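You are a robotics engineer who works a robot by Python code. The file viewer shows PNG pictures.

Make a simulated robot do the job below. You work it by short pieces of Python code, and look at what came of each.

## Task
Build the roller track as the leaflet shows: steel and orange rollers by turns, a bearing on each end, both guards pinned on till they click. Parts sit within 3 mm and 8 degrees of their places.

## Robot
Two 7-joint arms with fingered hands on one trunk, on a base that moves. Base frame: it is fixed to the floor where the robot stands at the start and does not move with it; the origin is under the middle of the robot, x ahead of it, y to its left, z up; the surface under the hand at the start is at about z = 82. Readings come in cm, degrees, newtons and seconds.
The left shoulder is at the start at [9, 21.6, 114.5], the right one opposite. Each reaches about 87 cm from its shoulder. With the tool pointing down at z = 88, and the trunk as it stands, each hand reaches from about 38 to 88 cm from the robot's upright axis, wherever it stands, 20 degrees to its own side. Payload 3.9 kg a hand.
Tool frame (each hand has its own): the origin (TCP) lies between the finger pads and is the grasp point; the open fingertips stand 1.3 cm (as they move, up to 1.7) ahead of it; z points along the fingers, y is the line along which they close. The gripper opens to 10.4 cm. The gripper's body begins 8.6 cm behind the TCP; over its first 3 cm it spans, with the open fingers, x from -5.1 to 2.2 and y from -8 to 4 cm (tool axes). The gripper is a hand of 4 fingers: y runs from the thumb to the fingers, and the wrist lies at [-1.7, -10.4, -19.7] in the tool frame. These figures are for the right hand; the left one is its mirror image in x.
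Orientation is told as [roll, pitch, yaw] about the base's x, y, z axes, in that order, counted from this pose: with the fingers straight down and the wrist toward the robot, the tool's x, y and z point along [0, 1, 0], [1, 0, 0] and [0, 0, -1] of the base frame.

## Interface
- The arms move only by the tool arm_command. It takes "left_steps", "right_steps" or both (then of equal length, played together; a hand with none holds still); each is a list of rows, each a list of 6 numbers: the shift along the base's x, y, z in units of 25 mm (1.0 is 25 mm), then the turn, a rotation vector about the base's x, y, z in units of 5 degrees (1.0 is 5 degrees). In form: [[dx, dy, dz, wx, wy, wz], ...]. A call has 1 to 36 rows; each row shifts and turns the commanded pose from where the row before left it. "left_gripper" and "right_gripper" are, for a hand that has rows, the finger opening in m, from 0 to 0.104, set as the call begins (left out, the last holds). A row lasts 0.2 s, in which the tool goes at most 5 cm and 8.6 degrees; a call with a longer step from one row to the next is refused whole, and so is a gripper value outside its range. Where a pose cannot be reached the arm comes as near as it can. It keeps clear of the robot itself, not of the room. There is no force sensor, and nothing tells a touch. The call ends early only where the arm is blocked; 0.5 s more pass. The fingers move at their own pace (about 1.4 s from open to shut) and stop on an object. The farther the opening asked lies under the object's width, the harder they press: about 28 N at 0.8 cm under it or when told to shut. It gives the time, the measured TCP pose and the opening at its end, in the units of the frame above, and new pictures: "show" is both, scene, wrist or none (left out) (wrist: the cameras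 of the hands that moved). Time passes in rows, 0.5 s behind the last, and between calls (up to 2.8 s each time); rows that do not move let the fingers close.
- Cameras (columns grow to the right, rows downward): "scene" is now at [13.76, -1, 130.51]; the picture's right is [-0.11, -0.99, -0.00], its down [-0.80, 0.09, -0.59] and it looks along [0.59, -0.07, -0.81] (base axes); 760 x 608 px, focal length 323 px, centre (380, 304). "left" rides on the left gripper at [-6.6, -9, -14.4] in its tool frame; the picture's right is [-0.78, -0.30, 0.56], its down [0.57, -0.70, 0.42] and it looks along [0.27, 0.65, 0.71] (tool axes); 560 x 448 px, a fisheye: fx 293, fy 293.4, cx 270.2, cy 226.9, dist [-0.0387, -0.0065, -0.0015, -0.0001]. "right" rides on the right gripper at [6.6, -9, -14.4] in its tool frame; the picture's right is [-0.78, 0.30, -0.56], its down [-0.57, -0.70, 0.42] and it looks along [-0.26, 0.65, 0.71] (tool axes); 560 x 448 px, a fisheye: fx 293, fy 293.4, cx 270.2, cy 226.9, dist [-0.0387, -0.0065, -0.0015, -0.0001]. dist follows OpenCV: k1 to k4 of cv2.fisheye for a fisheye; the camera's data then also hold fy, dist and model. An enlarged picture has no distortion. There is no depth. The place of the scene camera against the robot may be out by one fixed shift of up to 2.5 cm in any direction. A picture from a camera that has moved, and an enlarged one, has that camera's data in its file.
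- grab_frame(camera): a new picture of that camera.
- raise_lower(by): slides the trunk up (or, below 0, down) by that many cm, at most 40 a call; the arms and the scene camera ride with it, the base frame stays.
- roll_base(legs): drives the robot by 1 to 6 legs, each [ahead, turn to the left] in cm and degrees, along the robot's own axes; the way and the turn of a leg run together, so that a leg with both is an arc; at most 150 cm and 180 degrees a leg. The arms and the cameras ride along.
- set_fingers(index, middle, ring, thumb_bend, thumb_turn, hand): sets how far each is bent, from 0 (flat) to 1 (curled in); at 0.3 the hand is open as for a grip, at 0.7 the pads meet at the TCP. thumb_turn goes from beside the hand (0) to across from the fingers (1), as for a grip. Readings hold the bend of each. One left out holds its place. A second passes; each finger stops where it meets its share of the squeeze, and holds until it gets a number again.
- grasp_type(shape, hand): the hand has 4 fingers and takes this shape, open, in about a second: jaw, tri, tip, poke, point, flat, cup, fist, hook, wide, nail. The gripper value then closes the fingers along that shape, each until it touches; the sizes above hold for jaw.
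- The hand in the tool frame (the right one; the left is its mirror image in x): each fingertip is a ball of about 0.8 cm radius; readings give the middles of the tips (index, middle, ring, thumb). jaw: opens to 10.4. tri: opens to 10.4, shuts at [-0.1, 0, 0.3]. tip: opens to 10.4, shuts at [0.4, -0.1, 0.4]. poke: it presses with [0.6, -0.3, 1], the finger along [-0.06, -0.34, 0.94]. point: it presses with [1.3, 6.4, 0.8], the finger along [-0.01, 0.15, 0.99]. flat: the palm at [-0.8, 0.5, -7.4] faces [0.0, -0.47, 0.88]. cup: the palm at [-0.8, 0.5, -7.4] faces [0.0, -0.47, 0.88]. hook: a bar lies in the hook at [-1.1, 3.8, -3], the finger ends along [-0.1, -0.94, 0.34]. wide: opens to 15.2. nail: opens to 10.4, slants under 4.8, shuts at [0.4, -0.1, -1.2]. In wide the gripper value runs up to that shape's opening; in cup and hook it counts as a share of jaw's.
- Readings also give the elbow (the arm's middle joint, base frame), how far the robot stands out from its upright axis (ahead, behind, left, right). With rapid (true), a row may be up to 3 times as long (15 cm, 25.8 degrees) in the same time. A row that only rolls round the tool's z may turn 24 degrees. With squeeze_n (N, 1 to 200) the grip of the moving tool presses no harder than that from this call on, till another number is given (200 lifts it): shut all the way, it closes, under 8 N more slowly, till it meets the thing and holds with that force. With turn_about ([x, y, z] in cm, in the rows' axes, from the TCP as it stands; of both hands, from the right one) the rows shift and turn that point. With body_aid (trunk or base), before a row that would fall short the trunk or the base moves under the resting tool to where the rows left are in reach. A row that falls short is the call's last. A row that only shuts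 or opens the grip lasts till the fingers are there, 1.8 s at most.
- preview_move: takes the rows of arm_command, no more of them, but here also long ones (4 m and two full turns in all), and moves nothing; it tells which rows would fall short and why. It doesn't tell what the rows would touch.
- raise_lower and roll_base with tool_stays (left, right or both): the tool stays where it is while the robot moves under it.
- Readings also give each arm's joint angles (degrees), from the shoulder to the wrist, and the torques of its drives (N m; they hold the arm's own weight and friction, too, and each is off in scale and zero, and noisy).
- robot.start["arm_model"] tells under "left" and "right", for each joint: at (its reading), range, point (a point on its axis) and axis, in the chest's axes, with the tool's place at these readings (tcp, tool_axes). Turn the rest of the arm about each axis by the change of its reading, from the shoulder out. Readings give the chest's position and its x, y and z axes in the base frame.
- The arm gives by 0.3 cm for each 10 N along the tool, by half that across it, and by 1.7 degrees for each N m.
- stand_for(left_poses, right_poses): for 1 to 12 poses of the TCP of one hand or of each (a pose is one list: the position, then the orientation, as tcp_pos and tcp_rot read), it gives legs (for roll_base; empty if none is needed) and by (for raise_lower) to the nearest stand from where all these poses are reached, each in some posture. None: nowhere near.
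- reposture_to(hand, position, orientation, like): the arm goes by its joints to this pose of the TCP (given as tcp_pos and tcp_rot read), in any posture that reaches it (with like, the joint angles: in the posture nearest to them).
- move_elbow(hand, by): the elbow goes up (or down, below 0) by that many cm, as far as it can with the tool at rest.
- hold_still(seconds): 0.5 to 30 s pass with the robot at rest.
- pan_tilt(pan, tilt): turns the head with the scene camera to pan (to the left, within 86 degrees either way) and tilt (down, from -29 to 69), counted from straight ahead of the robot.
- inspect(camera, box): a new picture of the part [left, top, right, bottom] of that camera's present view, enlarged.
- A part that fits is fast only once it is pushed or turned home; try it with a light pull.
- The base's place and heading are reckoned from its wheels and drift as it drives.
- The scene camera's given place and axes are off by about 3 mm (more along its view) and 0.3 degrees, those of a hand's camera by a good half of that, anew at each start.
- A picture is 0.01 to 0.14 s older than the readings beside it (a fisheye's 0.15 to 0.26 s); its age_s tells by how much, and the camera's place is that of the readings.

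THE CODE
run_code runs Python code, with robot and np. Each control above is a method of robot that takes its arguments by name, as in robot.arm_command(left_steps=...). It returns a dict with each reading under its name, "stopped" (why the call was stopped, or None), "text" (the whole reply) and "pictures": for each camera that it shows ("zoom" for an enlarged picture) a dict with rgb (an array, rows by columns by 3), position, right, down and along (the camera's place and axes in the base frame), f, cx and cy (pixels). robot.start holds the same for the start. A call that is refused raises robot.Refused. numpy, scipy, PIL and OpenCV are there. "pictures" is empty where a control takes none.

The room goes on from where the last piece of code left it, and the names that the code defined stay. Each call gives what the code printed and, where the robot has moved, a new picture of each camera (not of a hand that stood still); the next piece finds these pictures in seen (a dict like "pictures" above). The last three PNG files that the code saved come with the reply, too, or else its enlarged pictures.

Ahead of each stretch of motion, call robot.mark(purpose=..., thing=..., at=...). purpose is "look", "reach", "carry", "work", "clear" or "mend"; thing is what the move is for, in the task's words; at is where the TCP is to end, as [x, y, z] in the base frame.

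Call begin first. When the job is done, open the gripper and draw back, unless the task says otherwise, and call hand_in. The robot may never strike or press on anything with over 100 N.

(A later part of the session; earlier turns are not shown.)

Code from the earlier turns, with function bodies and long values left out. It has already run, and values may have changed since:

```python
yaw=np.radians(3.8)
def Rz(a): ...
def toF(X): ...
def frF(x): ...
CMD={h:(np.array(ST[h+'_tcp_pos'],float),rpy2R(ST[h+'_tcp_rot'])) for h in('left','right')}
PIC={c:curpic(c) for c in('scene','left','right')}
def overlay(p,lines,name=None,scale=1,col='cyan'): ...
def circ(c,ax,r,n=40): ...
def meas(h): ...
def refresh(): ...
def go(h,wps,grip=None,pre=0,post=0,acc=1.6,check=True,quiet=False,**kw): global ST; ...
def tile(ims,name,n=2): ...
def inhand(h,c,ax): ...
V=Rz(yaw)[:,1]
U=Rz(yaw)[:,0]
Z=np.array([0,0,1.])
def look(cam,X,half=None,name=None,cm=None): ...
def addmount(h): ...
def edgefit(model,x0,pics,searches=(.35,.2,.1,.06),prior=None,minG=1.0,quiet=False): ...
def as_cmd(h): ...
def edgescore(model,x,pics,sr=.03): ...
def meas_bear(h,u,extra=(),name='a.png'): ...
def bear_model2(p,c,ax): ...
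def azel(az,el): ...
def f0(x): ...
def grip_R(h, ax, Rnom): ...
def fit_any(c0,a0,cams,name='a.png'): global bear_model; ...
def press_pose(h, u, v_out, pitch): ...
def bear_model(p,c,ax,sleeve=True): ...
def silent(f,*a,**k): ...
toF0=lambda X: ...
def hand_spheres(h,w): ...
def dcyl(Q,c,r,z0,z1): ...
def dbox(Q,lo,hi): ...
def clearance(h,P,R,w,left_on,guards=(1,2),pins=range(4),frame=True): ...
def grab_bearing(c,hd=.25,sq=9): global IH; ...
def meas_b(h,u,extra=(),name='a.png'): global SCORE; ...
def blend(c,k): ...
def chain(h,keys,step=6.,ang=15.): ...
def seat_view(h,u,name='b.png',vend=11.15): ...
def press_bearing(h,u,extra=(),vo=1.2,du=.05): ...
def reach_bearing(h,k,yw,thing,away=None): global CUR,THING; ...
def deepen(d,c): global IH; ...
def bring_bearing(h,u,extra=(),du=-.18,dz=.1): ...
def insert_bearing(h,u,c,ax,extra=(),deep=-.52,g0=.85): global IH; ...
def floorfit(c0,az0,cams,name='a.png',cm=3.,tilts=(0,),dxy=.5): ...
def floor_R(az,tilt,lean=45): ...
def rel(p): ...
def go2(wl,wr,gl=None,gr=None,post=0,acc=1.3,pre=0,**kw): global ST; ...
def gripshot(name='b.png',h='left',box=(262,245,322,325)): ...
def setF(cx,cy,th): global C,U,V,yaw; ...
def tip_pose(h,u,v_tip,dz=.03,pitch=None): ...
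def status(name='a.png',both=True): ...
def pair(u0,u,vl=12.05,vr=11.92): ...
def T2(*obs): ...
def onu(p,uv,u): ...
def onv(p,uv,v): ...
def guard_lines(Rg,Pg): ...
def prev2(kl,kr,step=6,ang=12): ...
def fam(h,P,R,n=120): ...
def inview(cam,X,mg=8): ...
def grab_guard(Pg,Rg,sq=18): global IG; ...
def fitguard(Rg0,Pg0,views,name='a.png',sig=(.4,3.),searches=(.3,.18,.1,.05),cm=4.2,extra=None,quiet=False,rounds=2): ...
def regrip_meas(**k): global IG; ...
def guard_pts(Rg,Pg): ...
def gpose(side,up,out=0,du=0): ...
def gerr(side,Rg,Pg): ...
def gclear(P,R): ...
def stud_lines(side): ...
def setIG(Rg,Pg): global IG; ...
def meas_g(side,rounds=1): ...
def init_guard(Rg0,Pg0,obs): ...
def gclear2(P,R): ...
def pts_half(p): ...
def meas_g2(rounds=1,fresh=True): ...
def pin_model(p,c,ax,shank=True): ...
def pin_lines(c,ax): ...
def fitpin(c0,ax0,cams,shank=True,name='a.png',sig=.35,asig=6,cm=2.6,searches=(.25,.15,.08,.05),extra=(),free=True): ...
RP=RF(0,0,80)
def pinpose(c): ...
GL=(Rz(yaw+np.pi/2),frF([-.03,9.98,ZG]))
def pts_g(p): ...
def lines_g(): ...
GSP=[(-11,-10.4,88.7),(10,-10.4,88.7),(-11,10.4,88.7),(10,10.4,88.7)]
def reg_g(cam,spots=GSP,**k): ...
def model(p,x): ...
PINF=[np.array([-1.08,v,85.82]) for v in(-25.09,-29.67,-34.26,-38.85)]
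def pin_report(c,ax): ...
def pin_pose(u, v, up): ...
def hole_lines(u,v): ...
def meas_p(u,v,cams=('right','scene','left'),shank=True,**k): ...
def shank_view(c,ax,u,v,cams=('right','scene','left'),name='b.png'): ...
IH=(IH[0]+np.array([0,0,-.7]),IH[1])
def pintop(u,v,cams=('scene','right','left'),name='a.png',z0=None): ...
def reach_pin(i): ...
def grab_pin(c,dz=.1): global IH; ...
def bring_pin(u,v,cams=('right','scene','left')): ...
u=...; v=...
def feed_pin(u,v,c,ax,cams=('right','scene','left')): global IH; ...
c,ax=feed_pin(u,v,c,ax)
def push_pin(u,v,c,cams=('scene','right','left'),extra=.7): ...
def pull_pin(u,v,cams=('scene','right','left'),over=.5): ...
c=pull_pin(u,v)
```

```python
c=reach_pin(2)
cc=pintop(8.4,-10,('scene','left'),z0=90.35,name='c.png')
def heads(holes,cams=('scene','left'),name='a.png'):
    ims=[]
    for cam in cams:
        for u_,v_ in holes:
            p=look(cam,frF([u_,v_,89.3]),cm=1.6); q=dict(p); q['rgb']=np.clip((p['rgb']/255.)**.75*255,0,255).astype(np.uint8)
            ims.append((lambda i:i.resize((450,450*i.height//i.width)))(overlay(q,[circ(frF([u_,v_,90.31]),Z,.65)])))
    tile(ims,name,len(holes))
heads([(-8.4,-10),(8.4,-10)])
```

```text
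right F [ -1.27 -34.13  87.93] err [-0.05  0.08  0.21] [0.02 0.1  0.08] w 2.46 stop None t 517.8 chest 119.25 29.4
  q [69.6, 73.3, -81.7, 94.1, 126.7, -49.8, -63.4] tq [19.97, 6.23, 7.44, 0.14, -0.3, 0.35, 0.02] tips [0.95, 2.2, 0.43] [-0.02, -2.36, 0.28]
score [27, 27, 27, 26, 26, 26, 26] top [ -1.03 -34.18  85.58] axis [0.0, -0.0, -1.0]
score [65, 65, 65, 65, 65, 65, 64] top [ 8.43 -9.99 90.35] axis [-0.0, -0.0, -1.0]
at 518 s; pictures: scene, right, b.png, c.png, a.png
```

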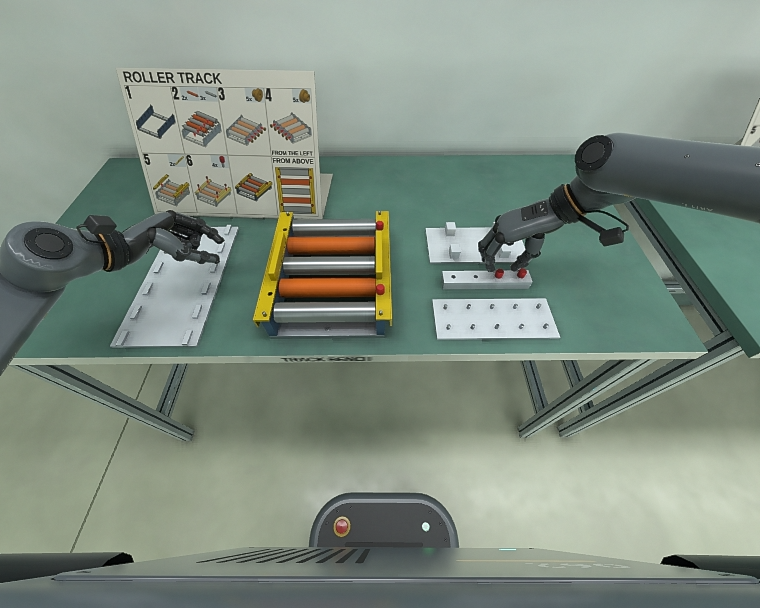

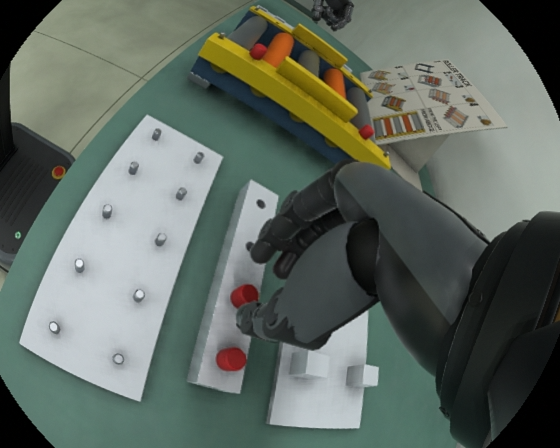

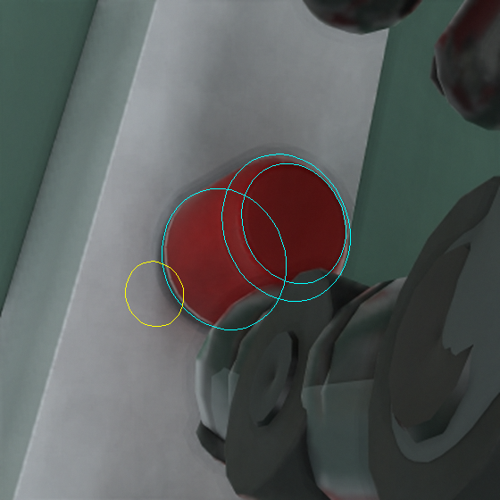

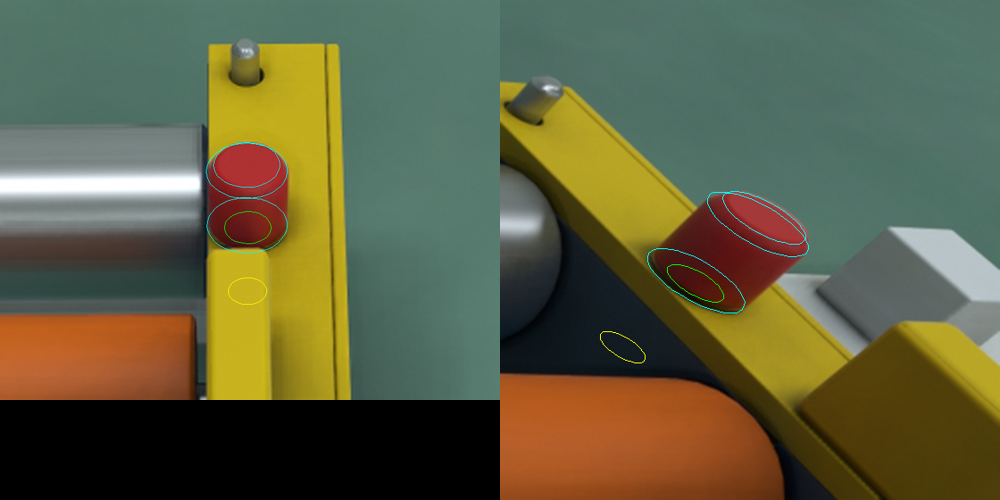

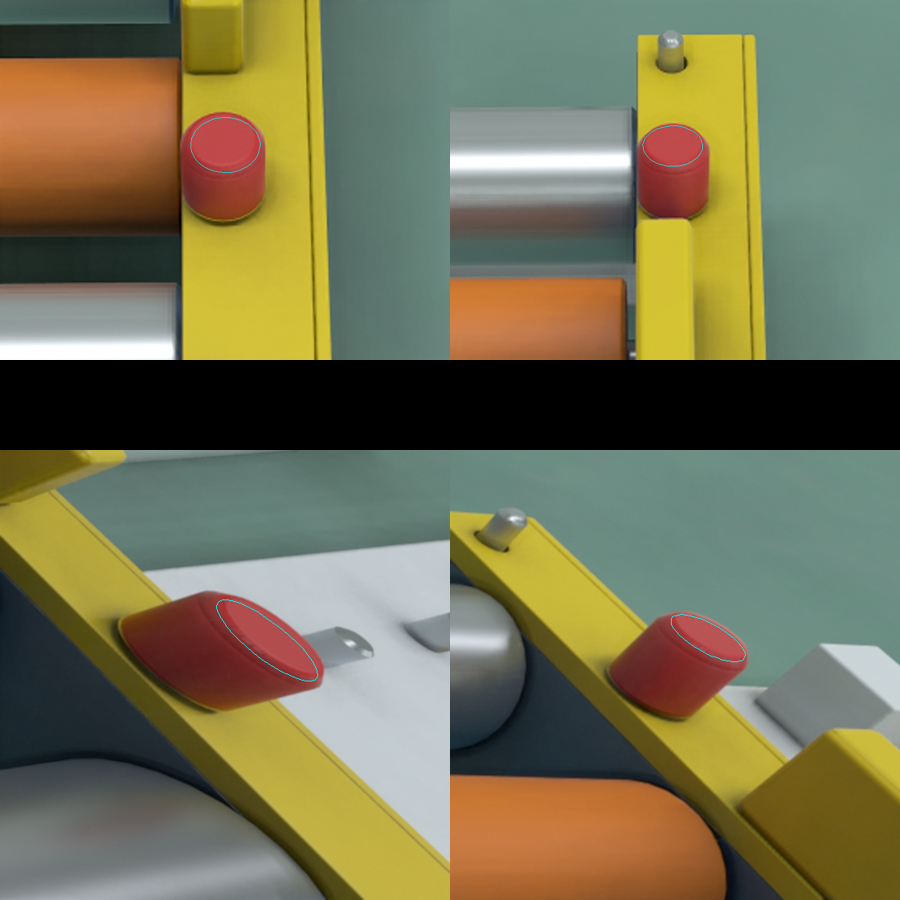

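```python
if grab_pin(c-.04*U):
    u,v=-8.4,10; c,ax=bring_pin(u,v); shank_view(c,ax,u,v)
```

```text
right F [ -1.16 -34.32  85.9 ] err [0.05 0.02 0.32] [0.02 0.1  0.08] w 0.77 stop None t 520.9 chest 119.07 29.4
  q [69.5, 71.9, -83.9, 92.3, 127.9, -48.2, -65.7] tq [19.44, 5.84, 7.4, -0.57, -0.45, 0.32, -0.01] tips [0.85, 0.95, 0.39] [-0.04, -1.44, 0.37]
score [21, 19, 19, 19, 19, 19, 18, 18, 18, 18, 18] top [ -1.06 -34.17  85.57] axis [-0.01, 0.013, -1.0]
pin in tool: top [-0.12  0.2   0.  ] axis [0.01 0.01 1.  ] tips [[0.85, 0.95, 0.39], [-1.17, 1.02, 0.29], [-2.93, -0.73, -6.15], [-0.04, -1.44, 0.37]]
tip clearance 1.14
right F [-8.32  9.78 93.18] err [ 0.23 -0.04  0.41] [ 0.03  0.1  -0.12] w 0.66 stop None t 526.6 chest 119.11 29.4
  q [96.3, 25.5, -95.8, 95.7, 89.2, -28.5, 11.2] tq [19.83, 4.39, 7.66, -1.42, -1.31, 0.8, 0.02] tips [0.85, 0.95, 0.39] [0.04, -1.27, 0.32]
score [76, 64, 59, 57, 56, 49, 42, 41, 39, 38, 38] top [-8.17  9.9  93.08] axis [0.001, 0.037, -0.999]
TIP du 0.24 dv 0.03 up 0.85 | head bottom over guard 2.77 [[0.07, 0.09, -0.08], [-0.07, -0.08, 0.03], [0.08, -0.05, -0.06]]
pin in tool: top [-0.37  0.15 -0.3 ] axis [ 0.01 -0.    1.  ] tips [[0.85, 0.95, 0.39], [-1.17, 1.02, 0.29], [-2.94, -0.3, -6.41], [0.04, -1.27, 0.32]]
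at 527 s; pictures: scene, right, a.png, b.png
```

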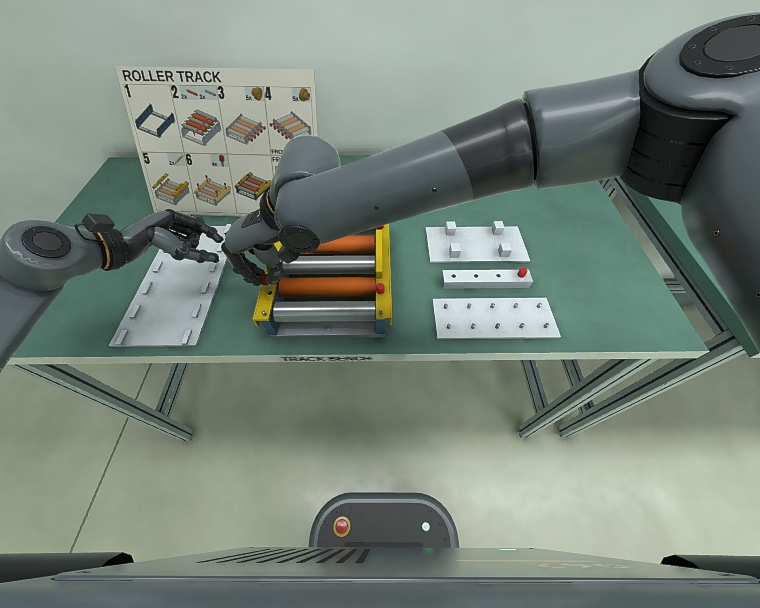

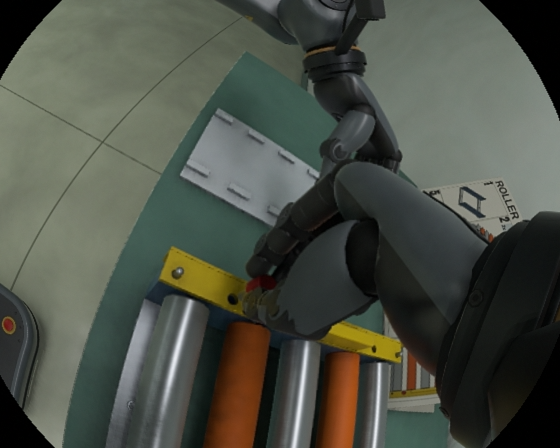

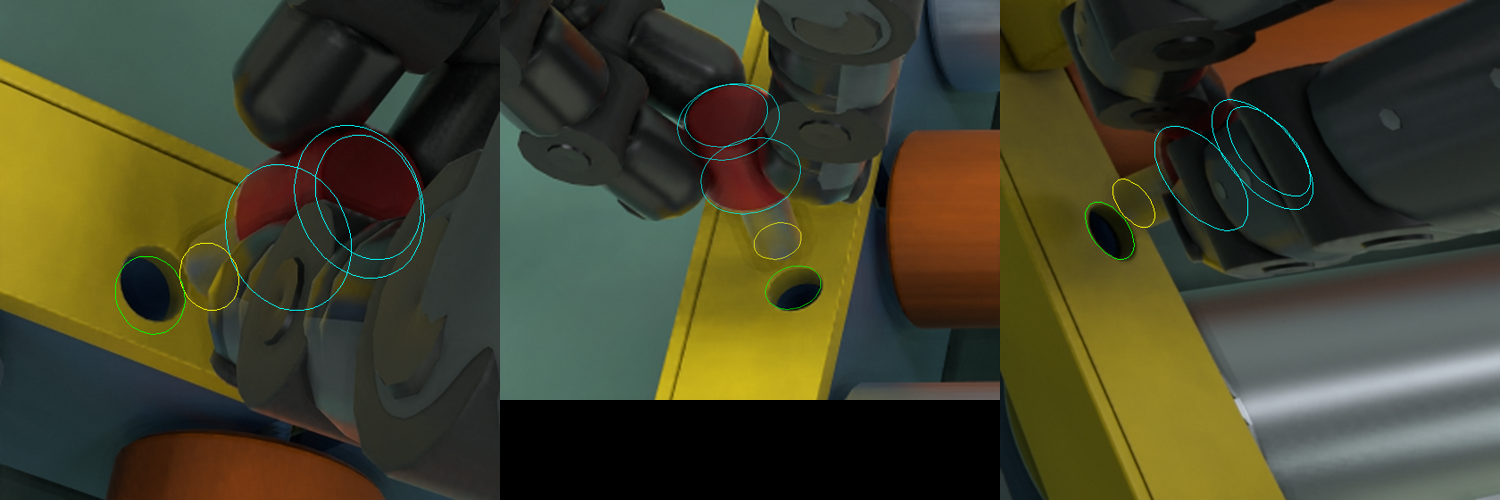

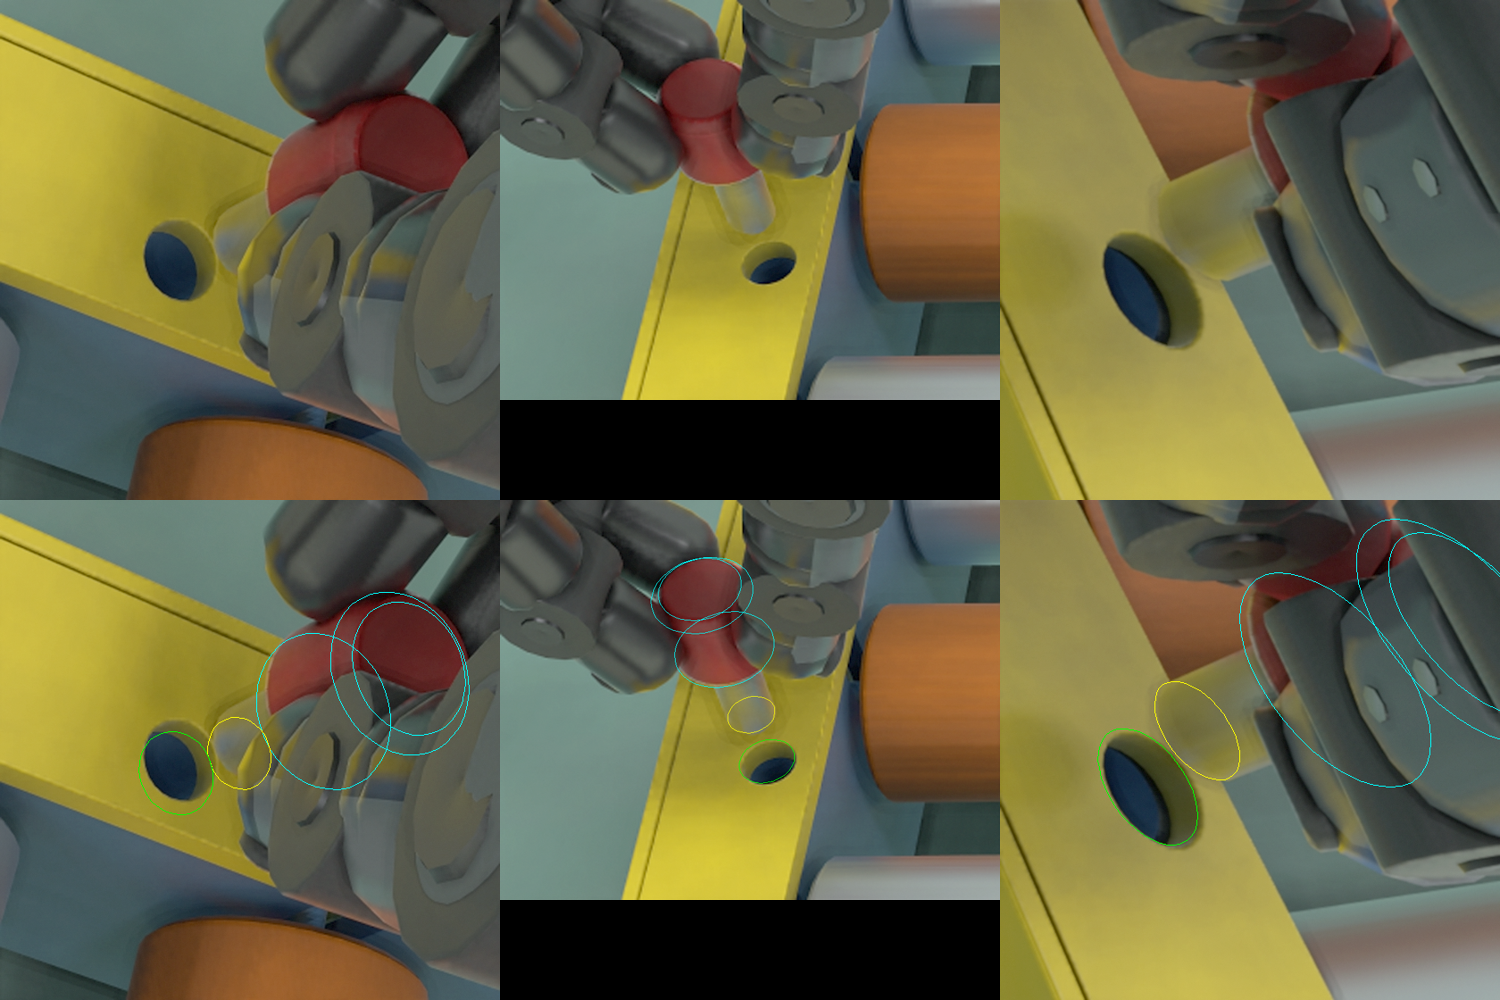

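```python
def reg_g(cam,spots=None,only=None,name=None):
    spots=spots or GSP; PIC[cam].pop('_d',None)
    if REGL: spots=[(-11,10.4,88.7),(11,10.4,88.7)]
    pics=[look(cam,frF(s),cm=3.8) for s in spots if inview(cam,frF(s),5)]
    XT=guard_pts(*GL) if REGL else pts_g(None)
    def model(p,x): p['_d']=np.array(x); return XT
    best=[]
    for s in [np.zeros(3),.22*U,-.22*U,.22*V,-.22*V,.25*Z,-.25*Z]:
        d=edgefit(model,np.r_[s,0,0,0],pics,(.22,.12,.07,.05),prior=lambda x:np.r_[x[:3]/.2,x[3:]/.1],quiet=True); best.append((edgescore(model,d,pics),d))
    best.sort(key=lambda b:-b[0]); PIC[cam]['_d']=best[0][1]; return best[0][1]
REGL=True
IH=inhand('right',c,ax); c,ax=meas_p(u,v,asig=3); shank_view(c,ax,u,v)
```

```text
score [85, 84, 84, 84, 83, 83, 83, 82, 81, 77, 65] top [-8.11  9.79 93.04] axis [-0.022, 0.07, -0.997]
TIP du 0.21 dv 0.03 up 0.82 | head bottom over guard 2.74 [[0.03, -0.09, -0.08], [0.04, -0.01, -0.06], [0.05, -0.09, -0.08]]
pin in tool: top [-0.45  0.05 -0.27] axis [0.03 0.03 1.  ] tips [[0.85, 0.95, 0.39], [-1.17, 1.02, 0.29], [-2.94, -0.3, -6.41], [0.04, -1.27, 0.32]]
at 527 s; pictures: a.png, b.png
```

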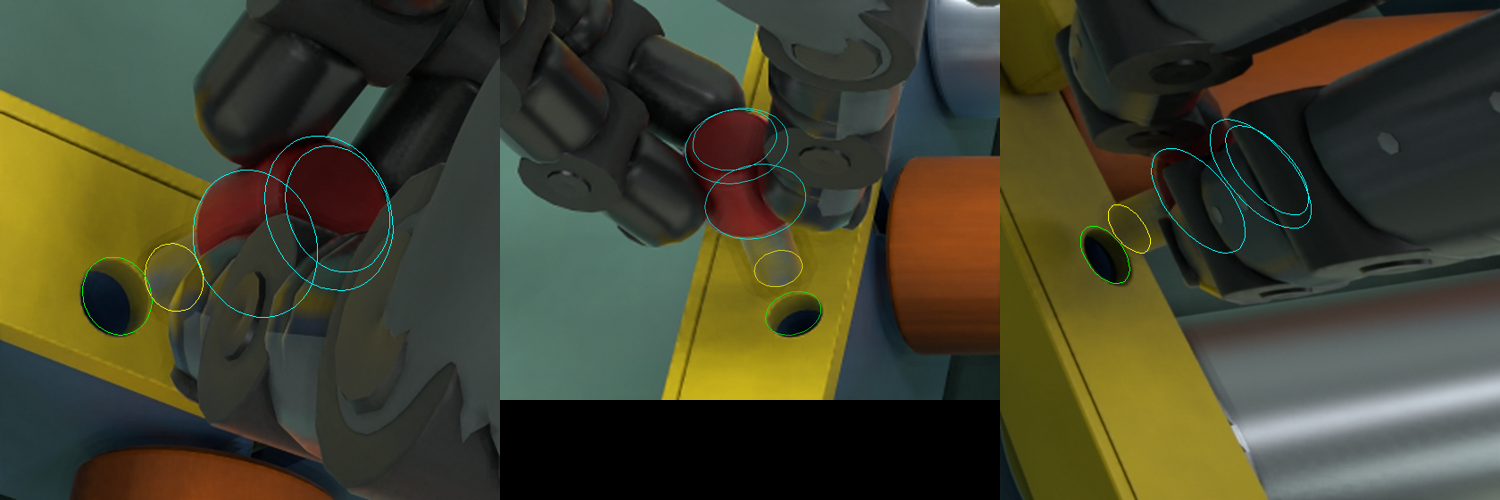

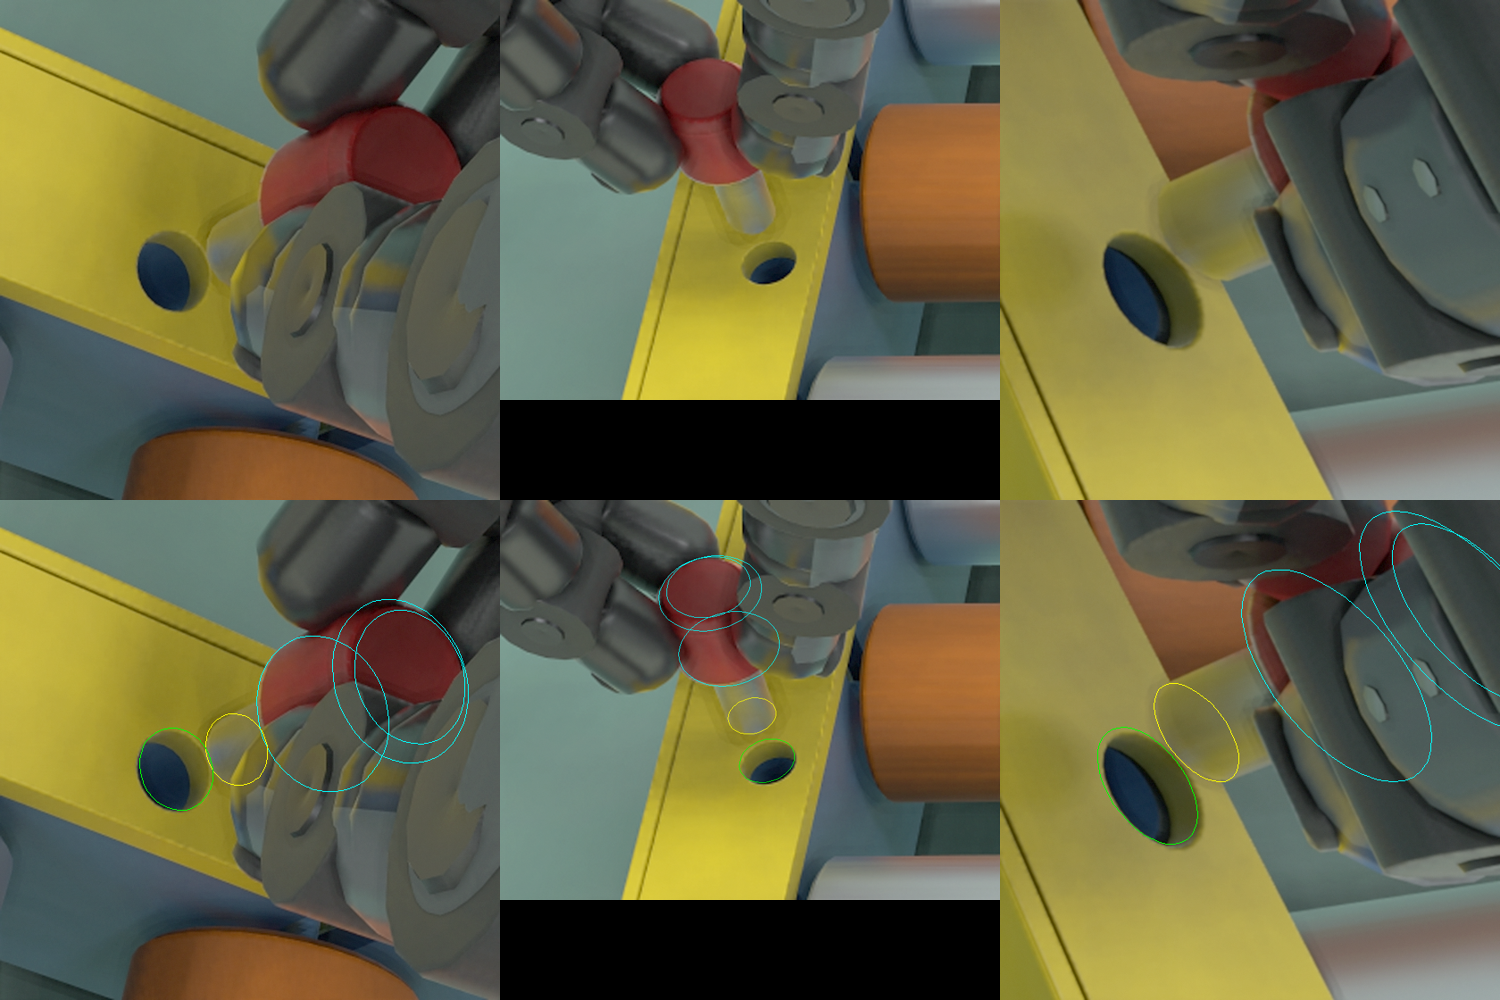

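```python
e=c+3.47*ax; ax=Rz(yaw)@np.array([-.012,.052,-1]); ax/=np.linalg.norm(ax); c=e-3.47*ax
c,ax=feed_pin(u-.02,v-.01,c,ax)
```

```text
right F [-8.79 10.   91.04] err [0.04 0.04 0.24] [ 0.28 -0.26  0.08] w 0.7 stop None t 528.9 chest 119.11 29.4
  q [96.2, 22.8, -97.8, 94.3, 85.8, -29.2, 13.9] tq [18.42, 4.41, 6.29, -1.19, -1.13, 0.56, 0.03] tips [0.85, 0.95, 0.39] [-0.16, -1.21, 0.25]
score [48, 47, 47, 47, 47, 47, 46, 46, 46, 46, 43] top [-8.47 10.   91.11] axis [0.012, 0.005, -1.0]
TIP du -0.01 dv 0.03 up -1.12 | head bottom over guard 0.80 [[0.03, -0.17, -0.03], [-0.0, -0.05, -0.0], [0.04, -0.09, -0.1]]
pin in tool: top [-0.35  0.11 -0.3 ] axis [0.01 0.02 1.  ] tips [[0.85, 0.95, 0.39], [-1.17, 1.02, 0.29], [-2.94, -0.3, -6.41], [-0.16, -1.21, 0.25]]
at 529 s; pictures: scene, right, a.png
```

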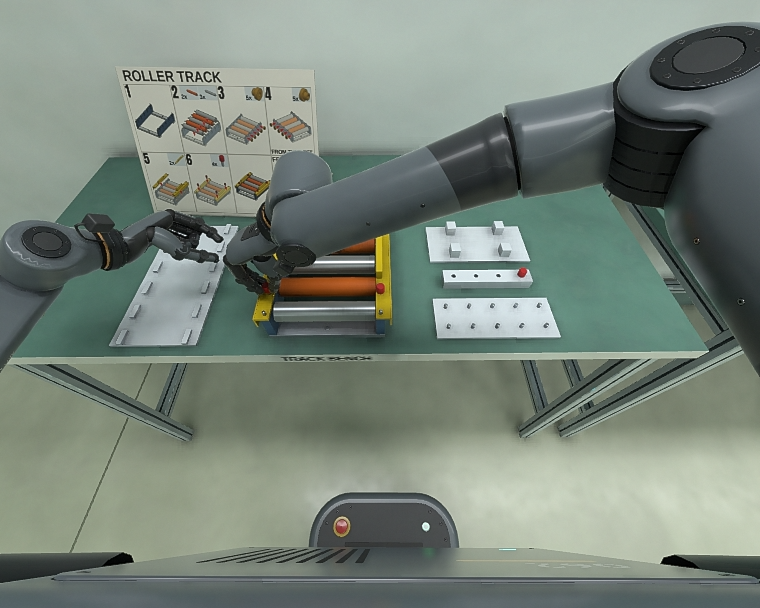

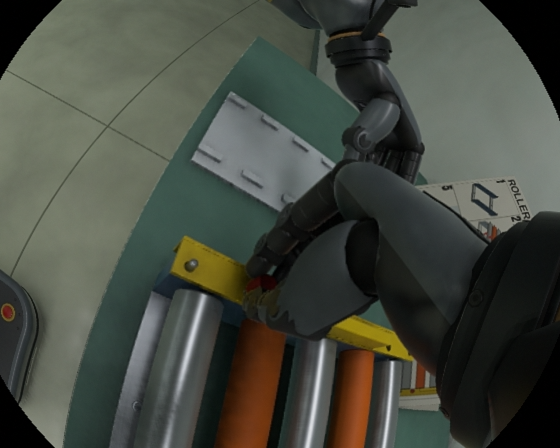

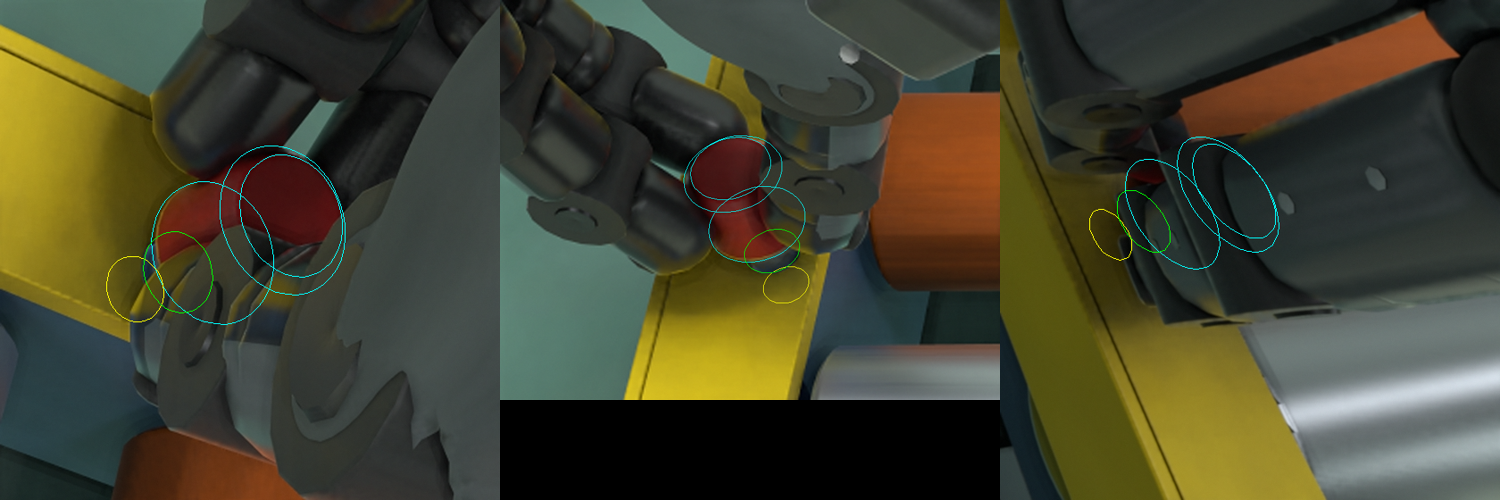

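```python
c=push_pin(u-.02,v-.01,c,cams=('scene','right'),extra=.9); shank_view(c+1.8*Z,-Z,u,v,cams=('right','scene'))
```

```text
right F [-8.7  10.12 90.26] err [0.09 0.17 1.16] [ 0.64 -0.53  0.08] w 0.65 stop None t 531.0 chest 119.13 29.4
  q [95.1, 22.1, -98.5, 93.5, 83.9, -28.0, 14.7] tq [12.59, 3.07, 1.96, 0.55, -0.05, -0.86, -0.06] tips [0.66, 0.84, 0.42] [-0.16, -1.24, 0.27]
score [37, 37, 36, 36, 36, 36, 34] top [-8.49  9.91 90.47] axis [0.0, -0.0, -1.0]
at 531 s; pictures: scene, right, a.png, b.png
```

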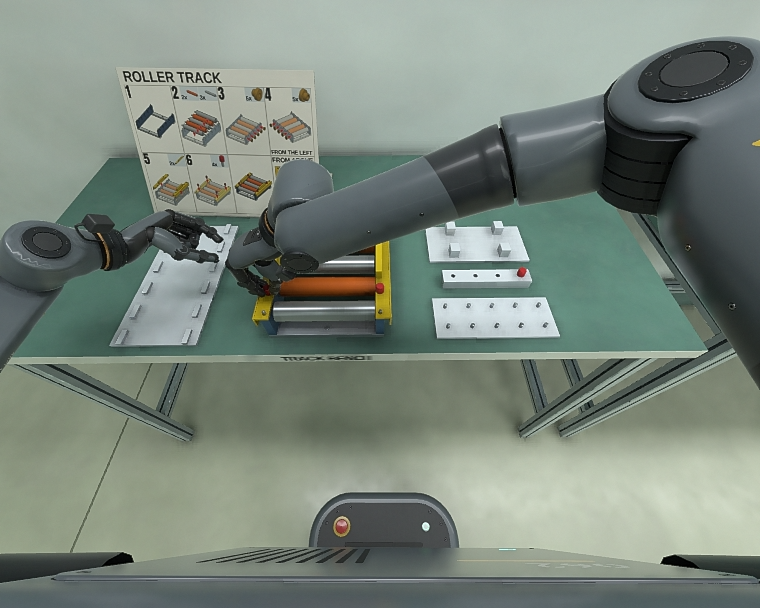

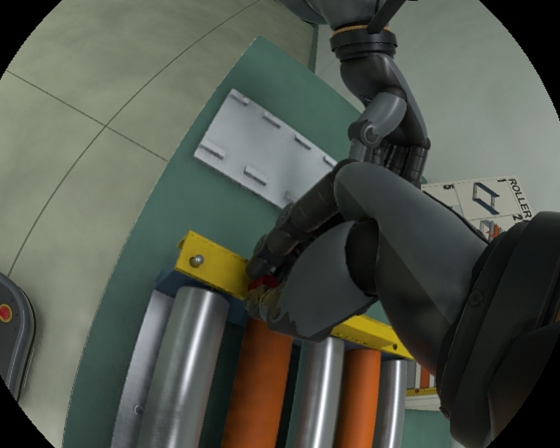

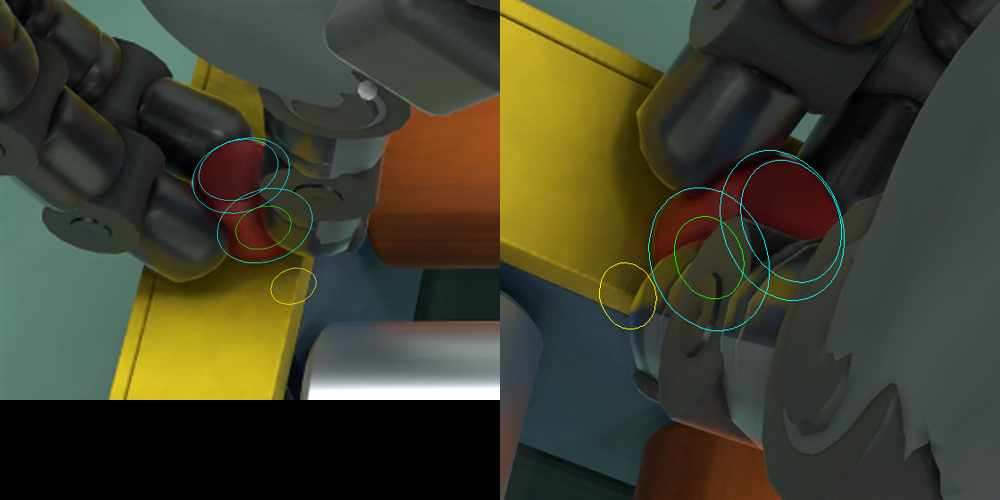

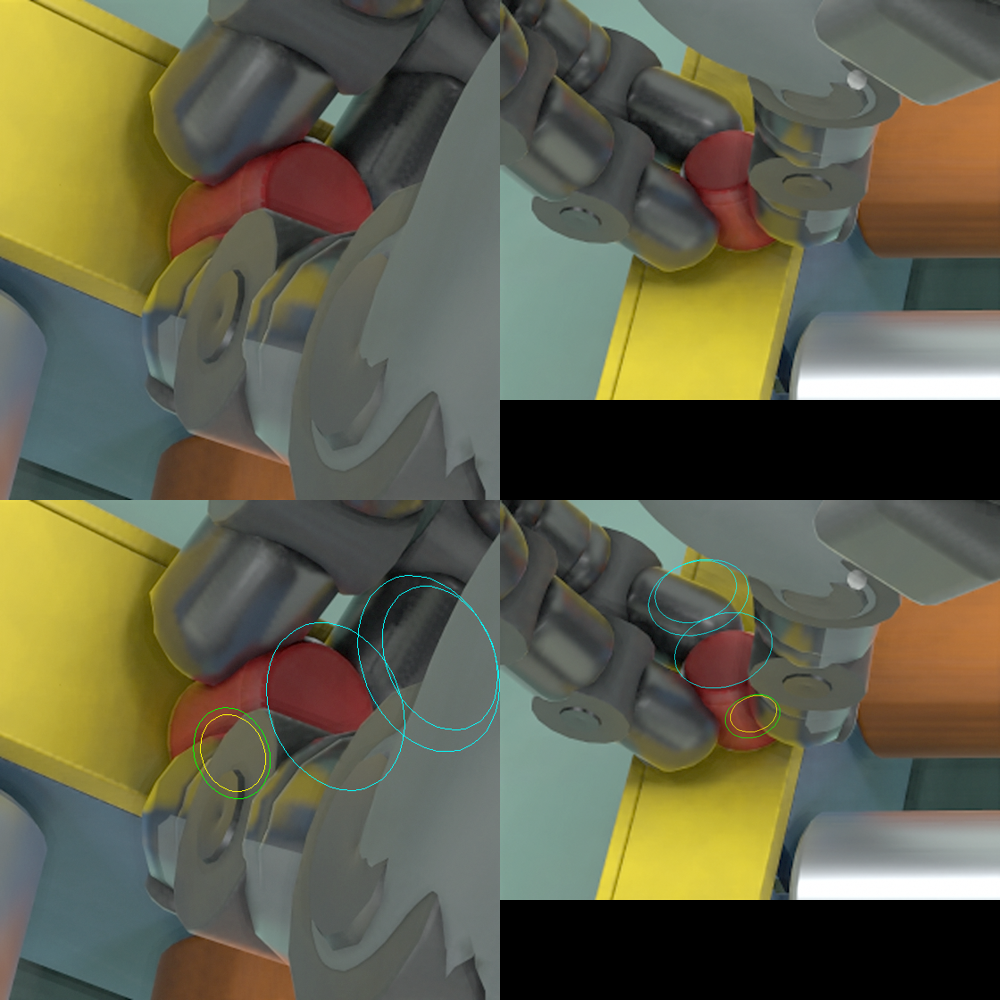

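```python
c=pull_pin(u-.02,v-.01,cams=('scene','right'),over=.42)
```

```text
right F [-8.71 10.01 90.44] err [ 0.08  0.06 -0.09] [ 0.02 -0.01  0.18] w 0.63 stop None t 532.5 chest 119.37 29.4
  q [95.5, 22.2, -98.7, 93.7, 85.1, -28.4, 14.1] tq [23.15, 5.71, 10.14, -2.31, -2.03, 1.57, 0.05] tips [0.8, 0.91, 0.32] [0.05, -1.27, 0.31]
score [37, 36, 36, 36, 35, 35, 35] top [-8.51  9.88 90.49] axis [0.0, -0.0, -1.0]
at 533 s; pictures: scene, a.png
```

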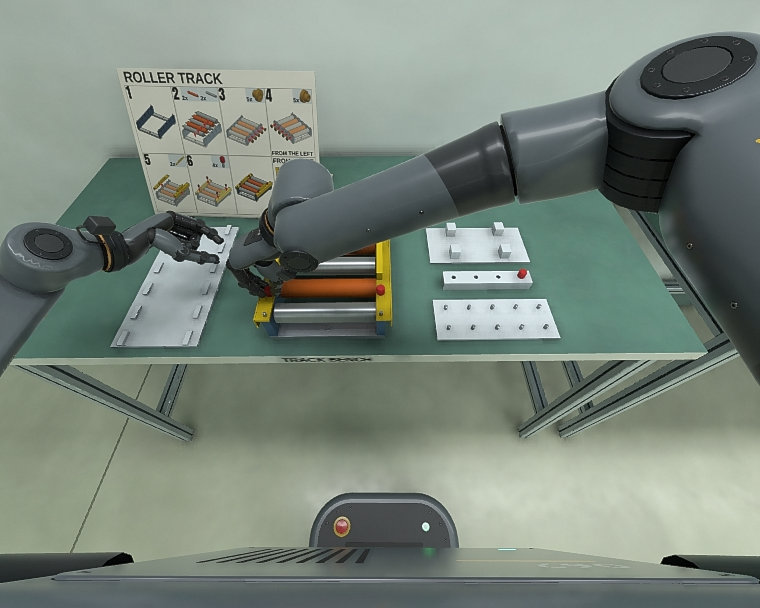

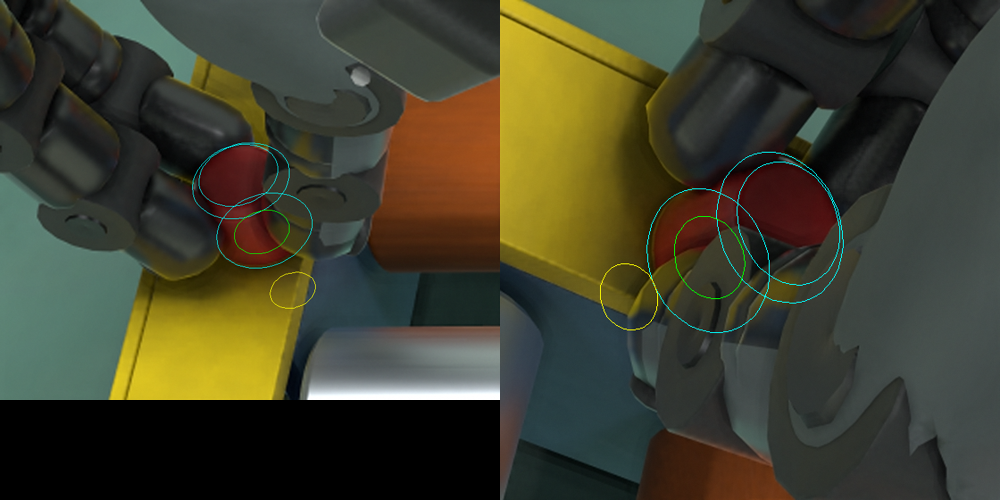

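```python
P0,R0_=CMD['right']
def top_pose(u,v,z): return frF([u,v,z])-RP@np.array([.7,.85,0])-.12*U-.1*V,RP
Pa,_=top_pose(-8.4,-10,92.1); Pb,_=top_pose(-8.4,-10,90.4)
robot.mark(purpose='work',thing='pin',at=Pb.tolist())
go('right',[(P0+3.2*Z,RP,1.6,1.5),(np.r_[Pa[:2],93.7],RP,3.8)],grip=2.7,pre=2,acc=1.1,quiet=True)
go('right',[(Pa,RP,.6,.05),(Pb,RP,.35)],grip=.3,pre=1,acc=.4,post=2,squeeze_n=25)
refresh(); REGL=False; c=pintop(-8.4,-10,z0=90.33,name='c.png')
REGL=True; c=pintop(-8.42,9.99,('scene','left'),z0=90.35,name='b.png'); heads([(-8.42,9.99)])
```

```text
right F [ -7.96 -10.77  91.51] err [0.02 0.28 1.11] [ 0.48 -0.18  0.18] w 0.4 stop None t 540.3 chest 119.51 29.4
  q [88.5, 58.2, -97.2, 116.0, 98.6, -29.4, -12.9] tq [11.98, 3.69, 2.58, -1.01, -1.05, -0.83, -0.29] tips [0.71, 0.61, 0.25] [0.03, -1.02, 0.32]
score [93, 93, 93, 93, 93, 93, 93] top [ -8.41 -10.    90.3 ] axis [0.0, 0.0, -1.0]
score [69, 69, 69, 69, 69, 69, 69] top [-8.38  9.98 90.34] axis [0.0, 0.0, -1.0]
at 540 s; pictures: scene, right, c.png, b.png, a.png
```

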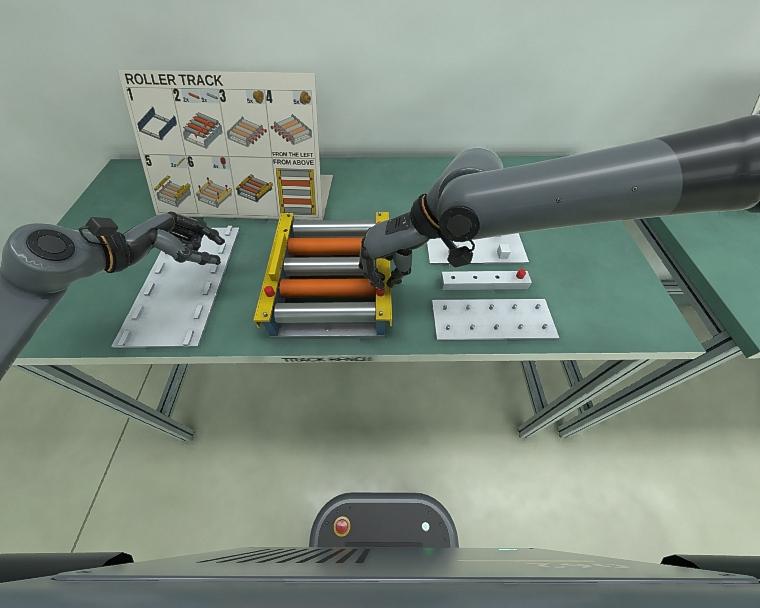

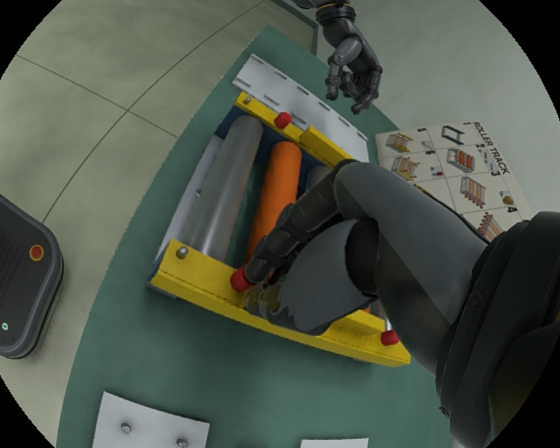

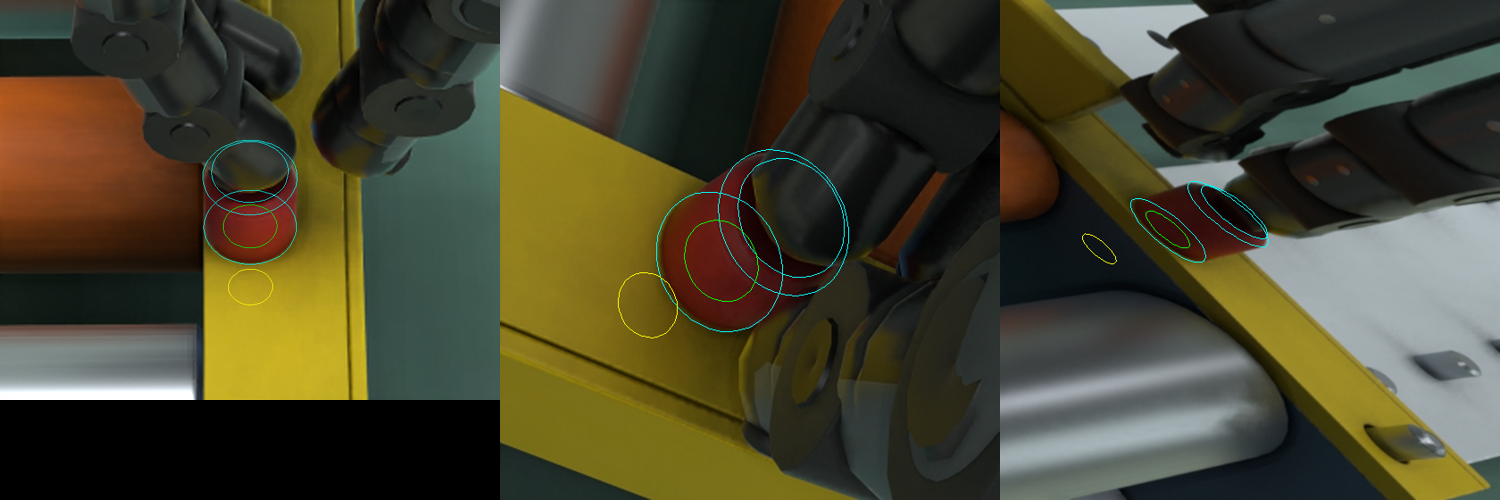

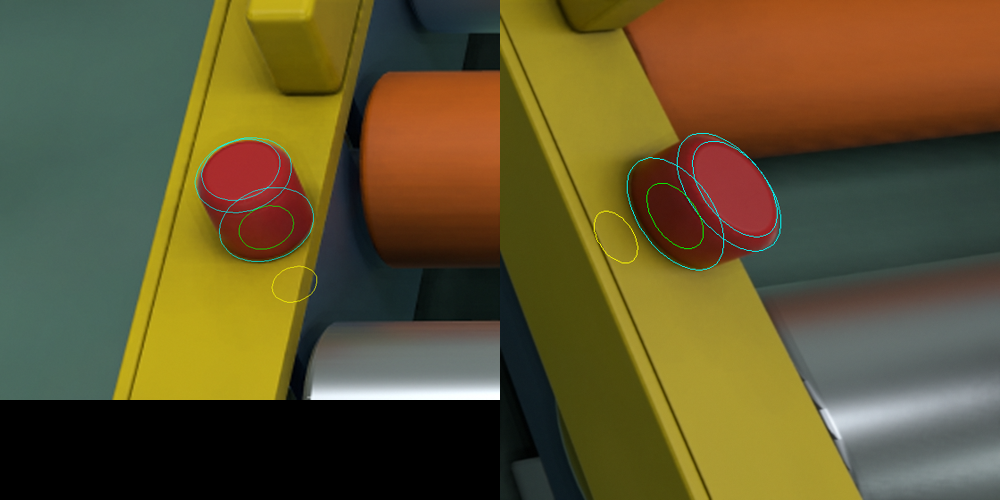

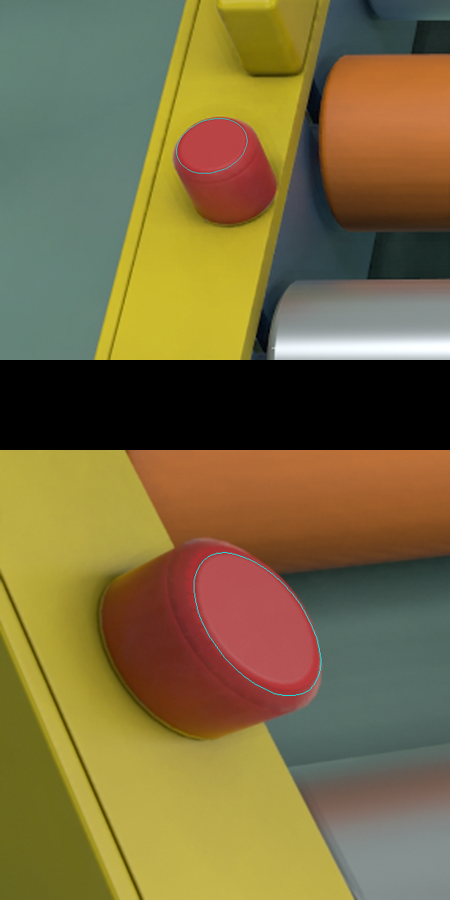

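```python
P0,R0_=CMD['right']; i=3; Pp,_=pinpose(frF(PINF[i]+[0,.15,-.2]))
robot.mark(purpose='reach',thing='pin',at=Pp.tolist())
go('right',[(P0+1.5*Z,RP,1.5)],acc=1.5,quiet=True)
go('right',[(P0+4*Z,RP,2.5,2),(np.r_[Pp[:2],94.0],RP,4.2,3),(Pp+2.2*Z,RP,2)],grip=2.8,post=2,acc=1.2)
refresh(); REGL=False; cc=pintop(-8.4,-10,('scene','left'),z0=90.35,name='c.png'); heads([(-8.4,-10),(8.4,-10)])
PIC['right'].pop('_d',None); addmount('right'); as_cmd('right')
c=fitpin(frF(PINF[i]+[0,.15,-.2]),-Z,['right'],shank=False,free=False,sig=.15,name='b.png')[0]
```

```text
right F [ -1.17 -38.8   87.86] err [ 0.05 -0.    0.14] [0.12 0.08 0.08] w 2.75 stop None t 544.6 chest 119.11 29.4
  q [71.4, 75.4, -84.9, 88.9, 133.4, -53.2, -72.1] tq [19.81, 6.31, 7.21, -0.42, -0.27, 0.28, 0.03] tips [0.84, 2.23, 0.4] [0.01, -2.29, 0.23]
score [68, 68, 68, 68, 68, 68, 68] top [-8.42 -9.98 90.31] axis [0.0, 0.0, -1.0]
score [28, 28, 28, 28, 28, 28, 28] top [ -1.15 -38.8   85.49] axis [0.0, -0.0, -1.0]
at 545 s; pictures: scene, right, c.png, a.png, b.png
```

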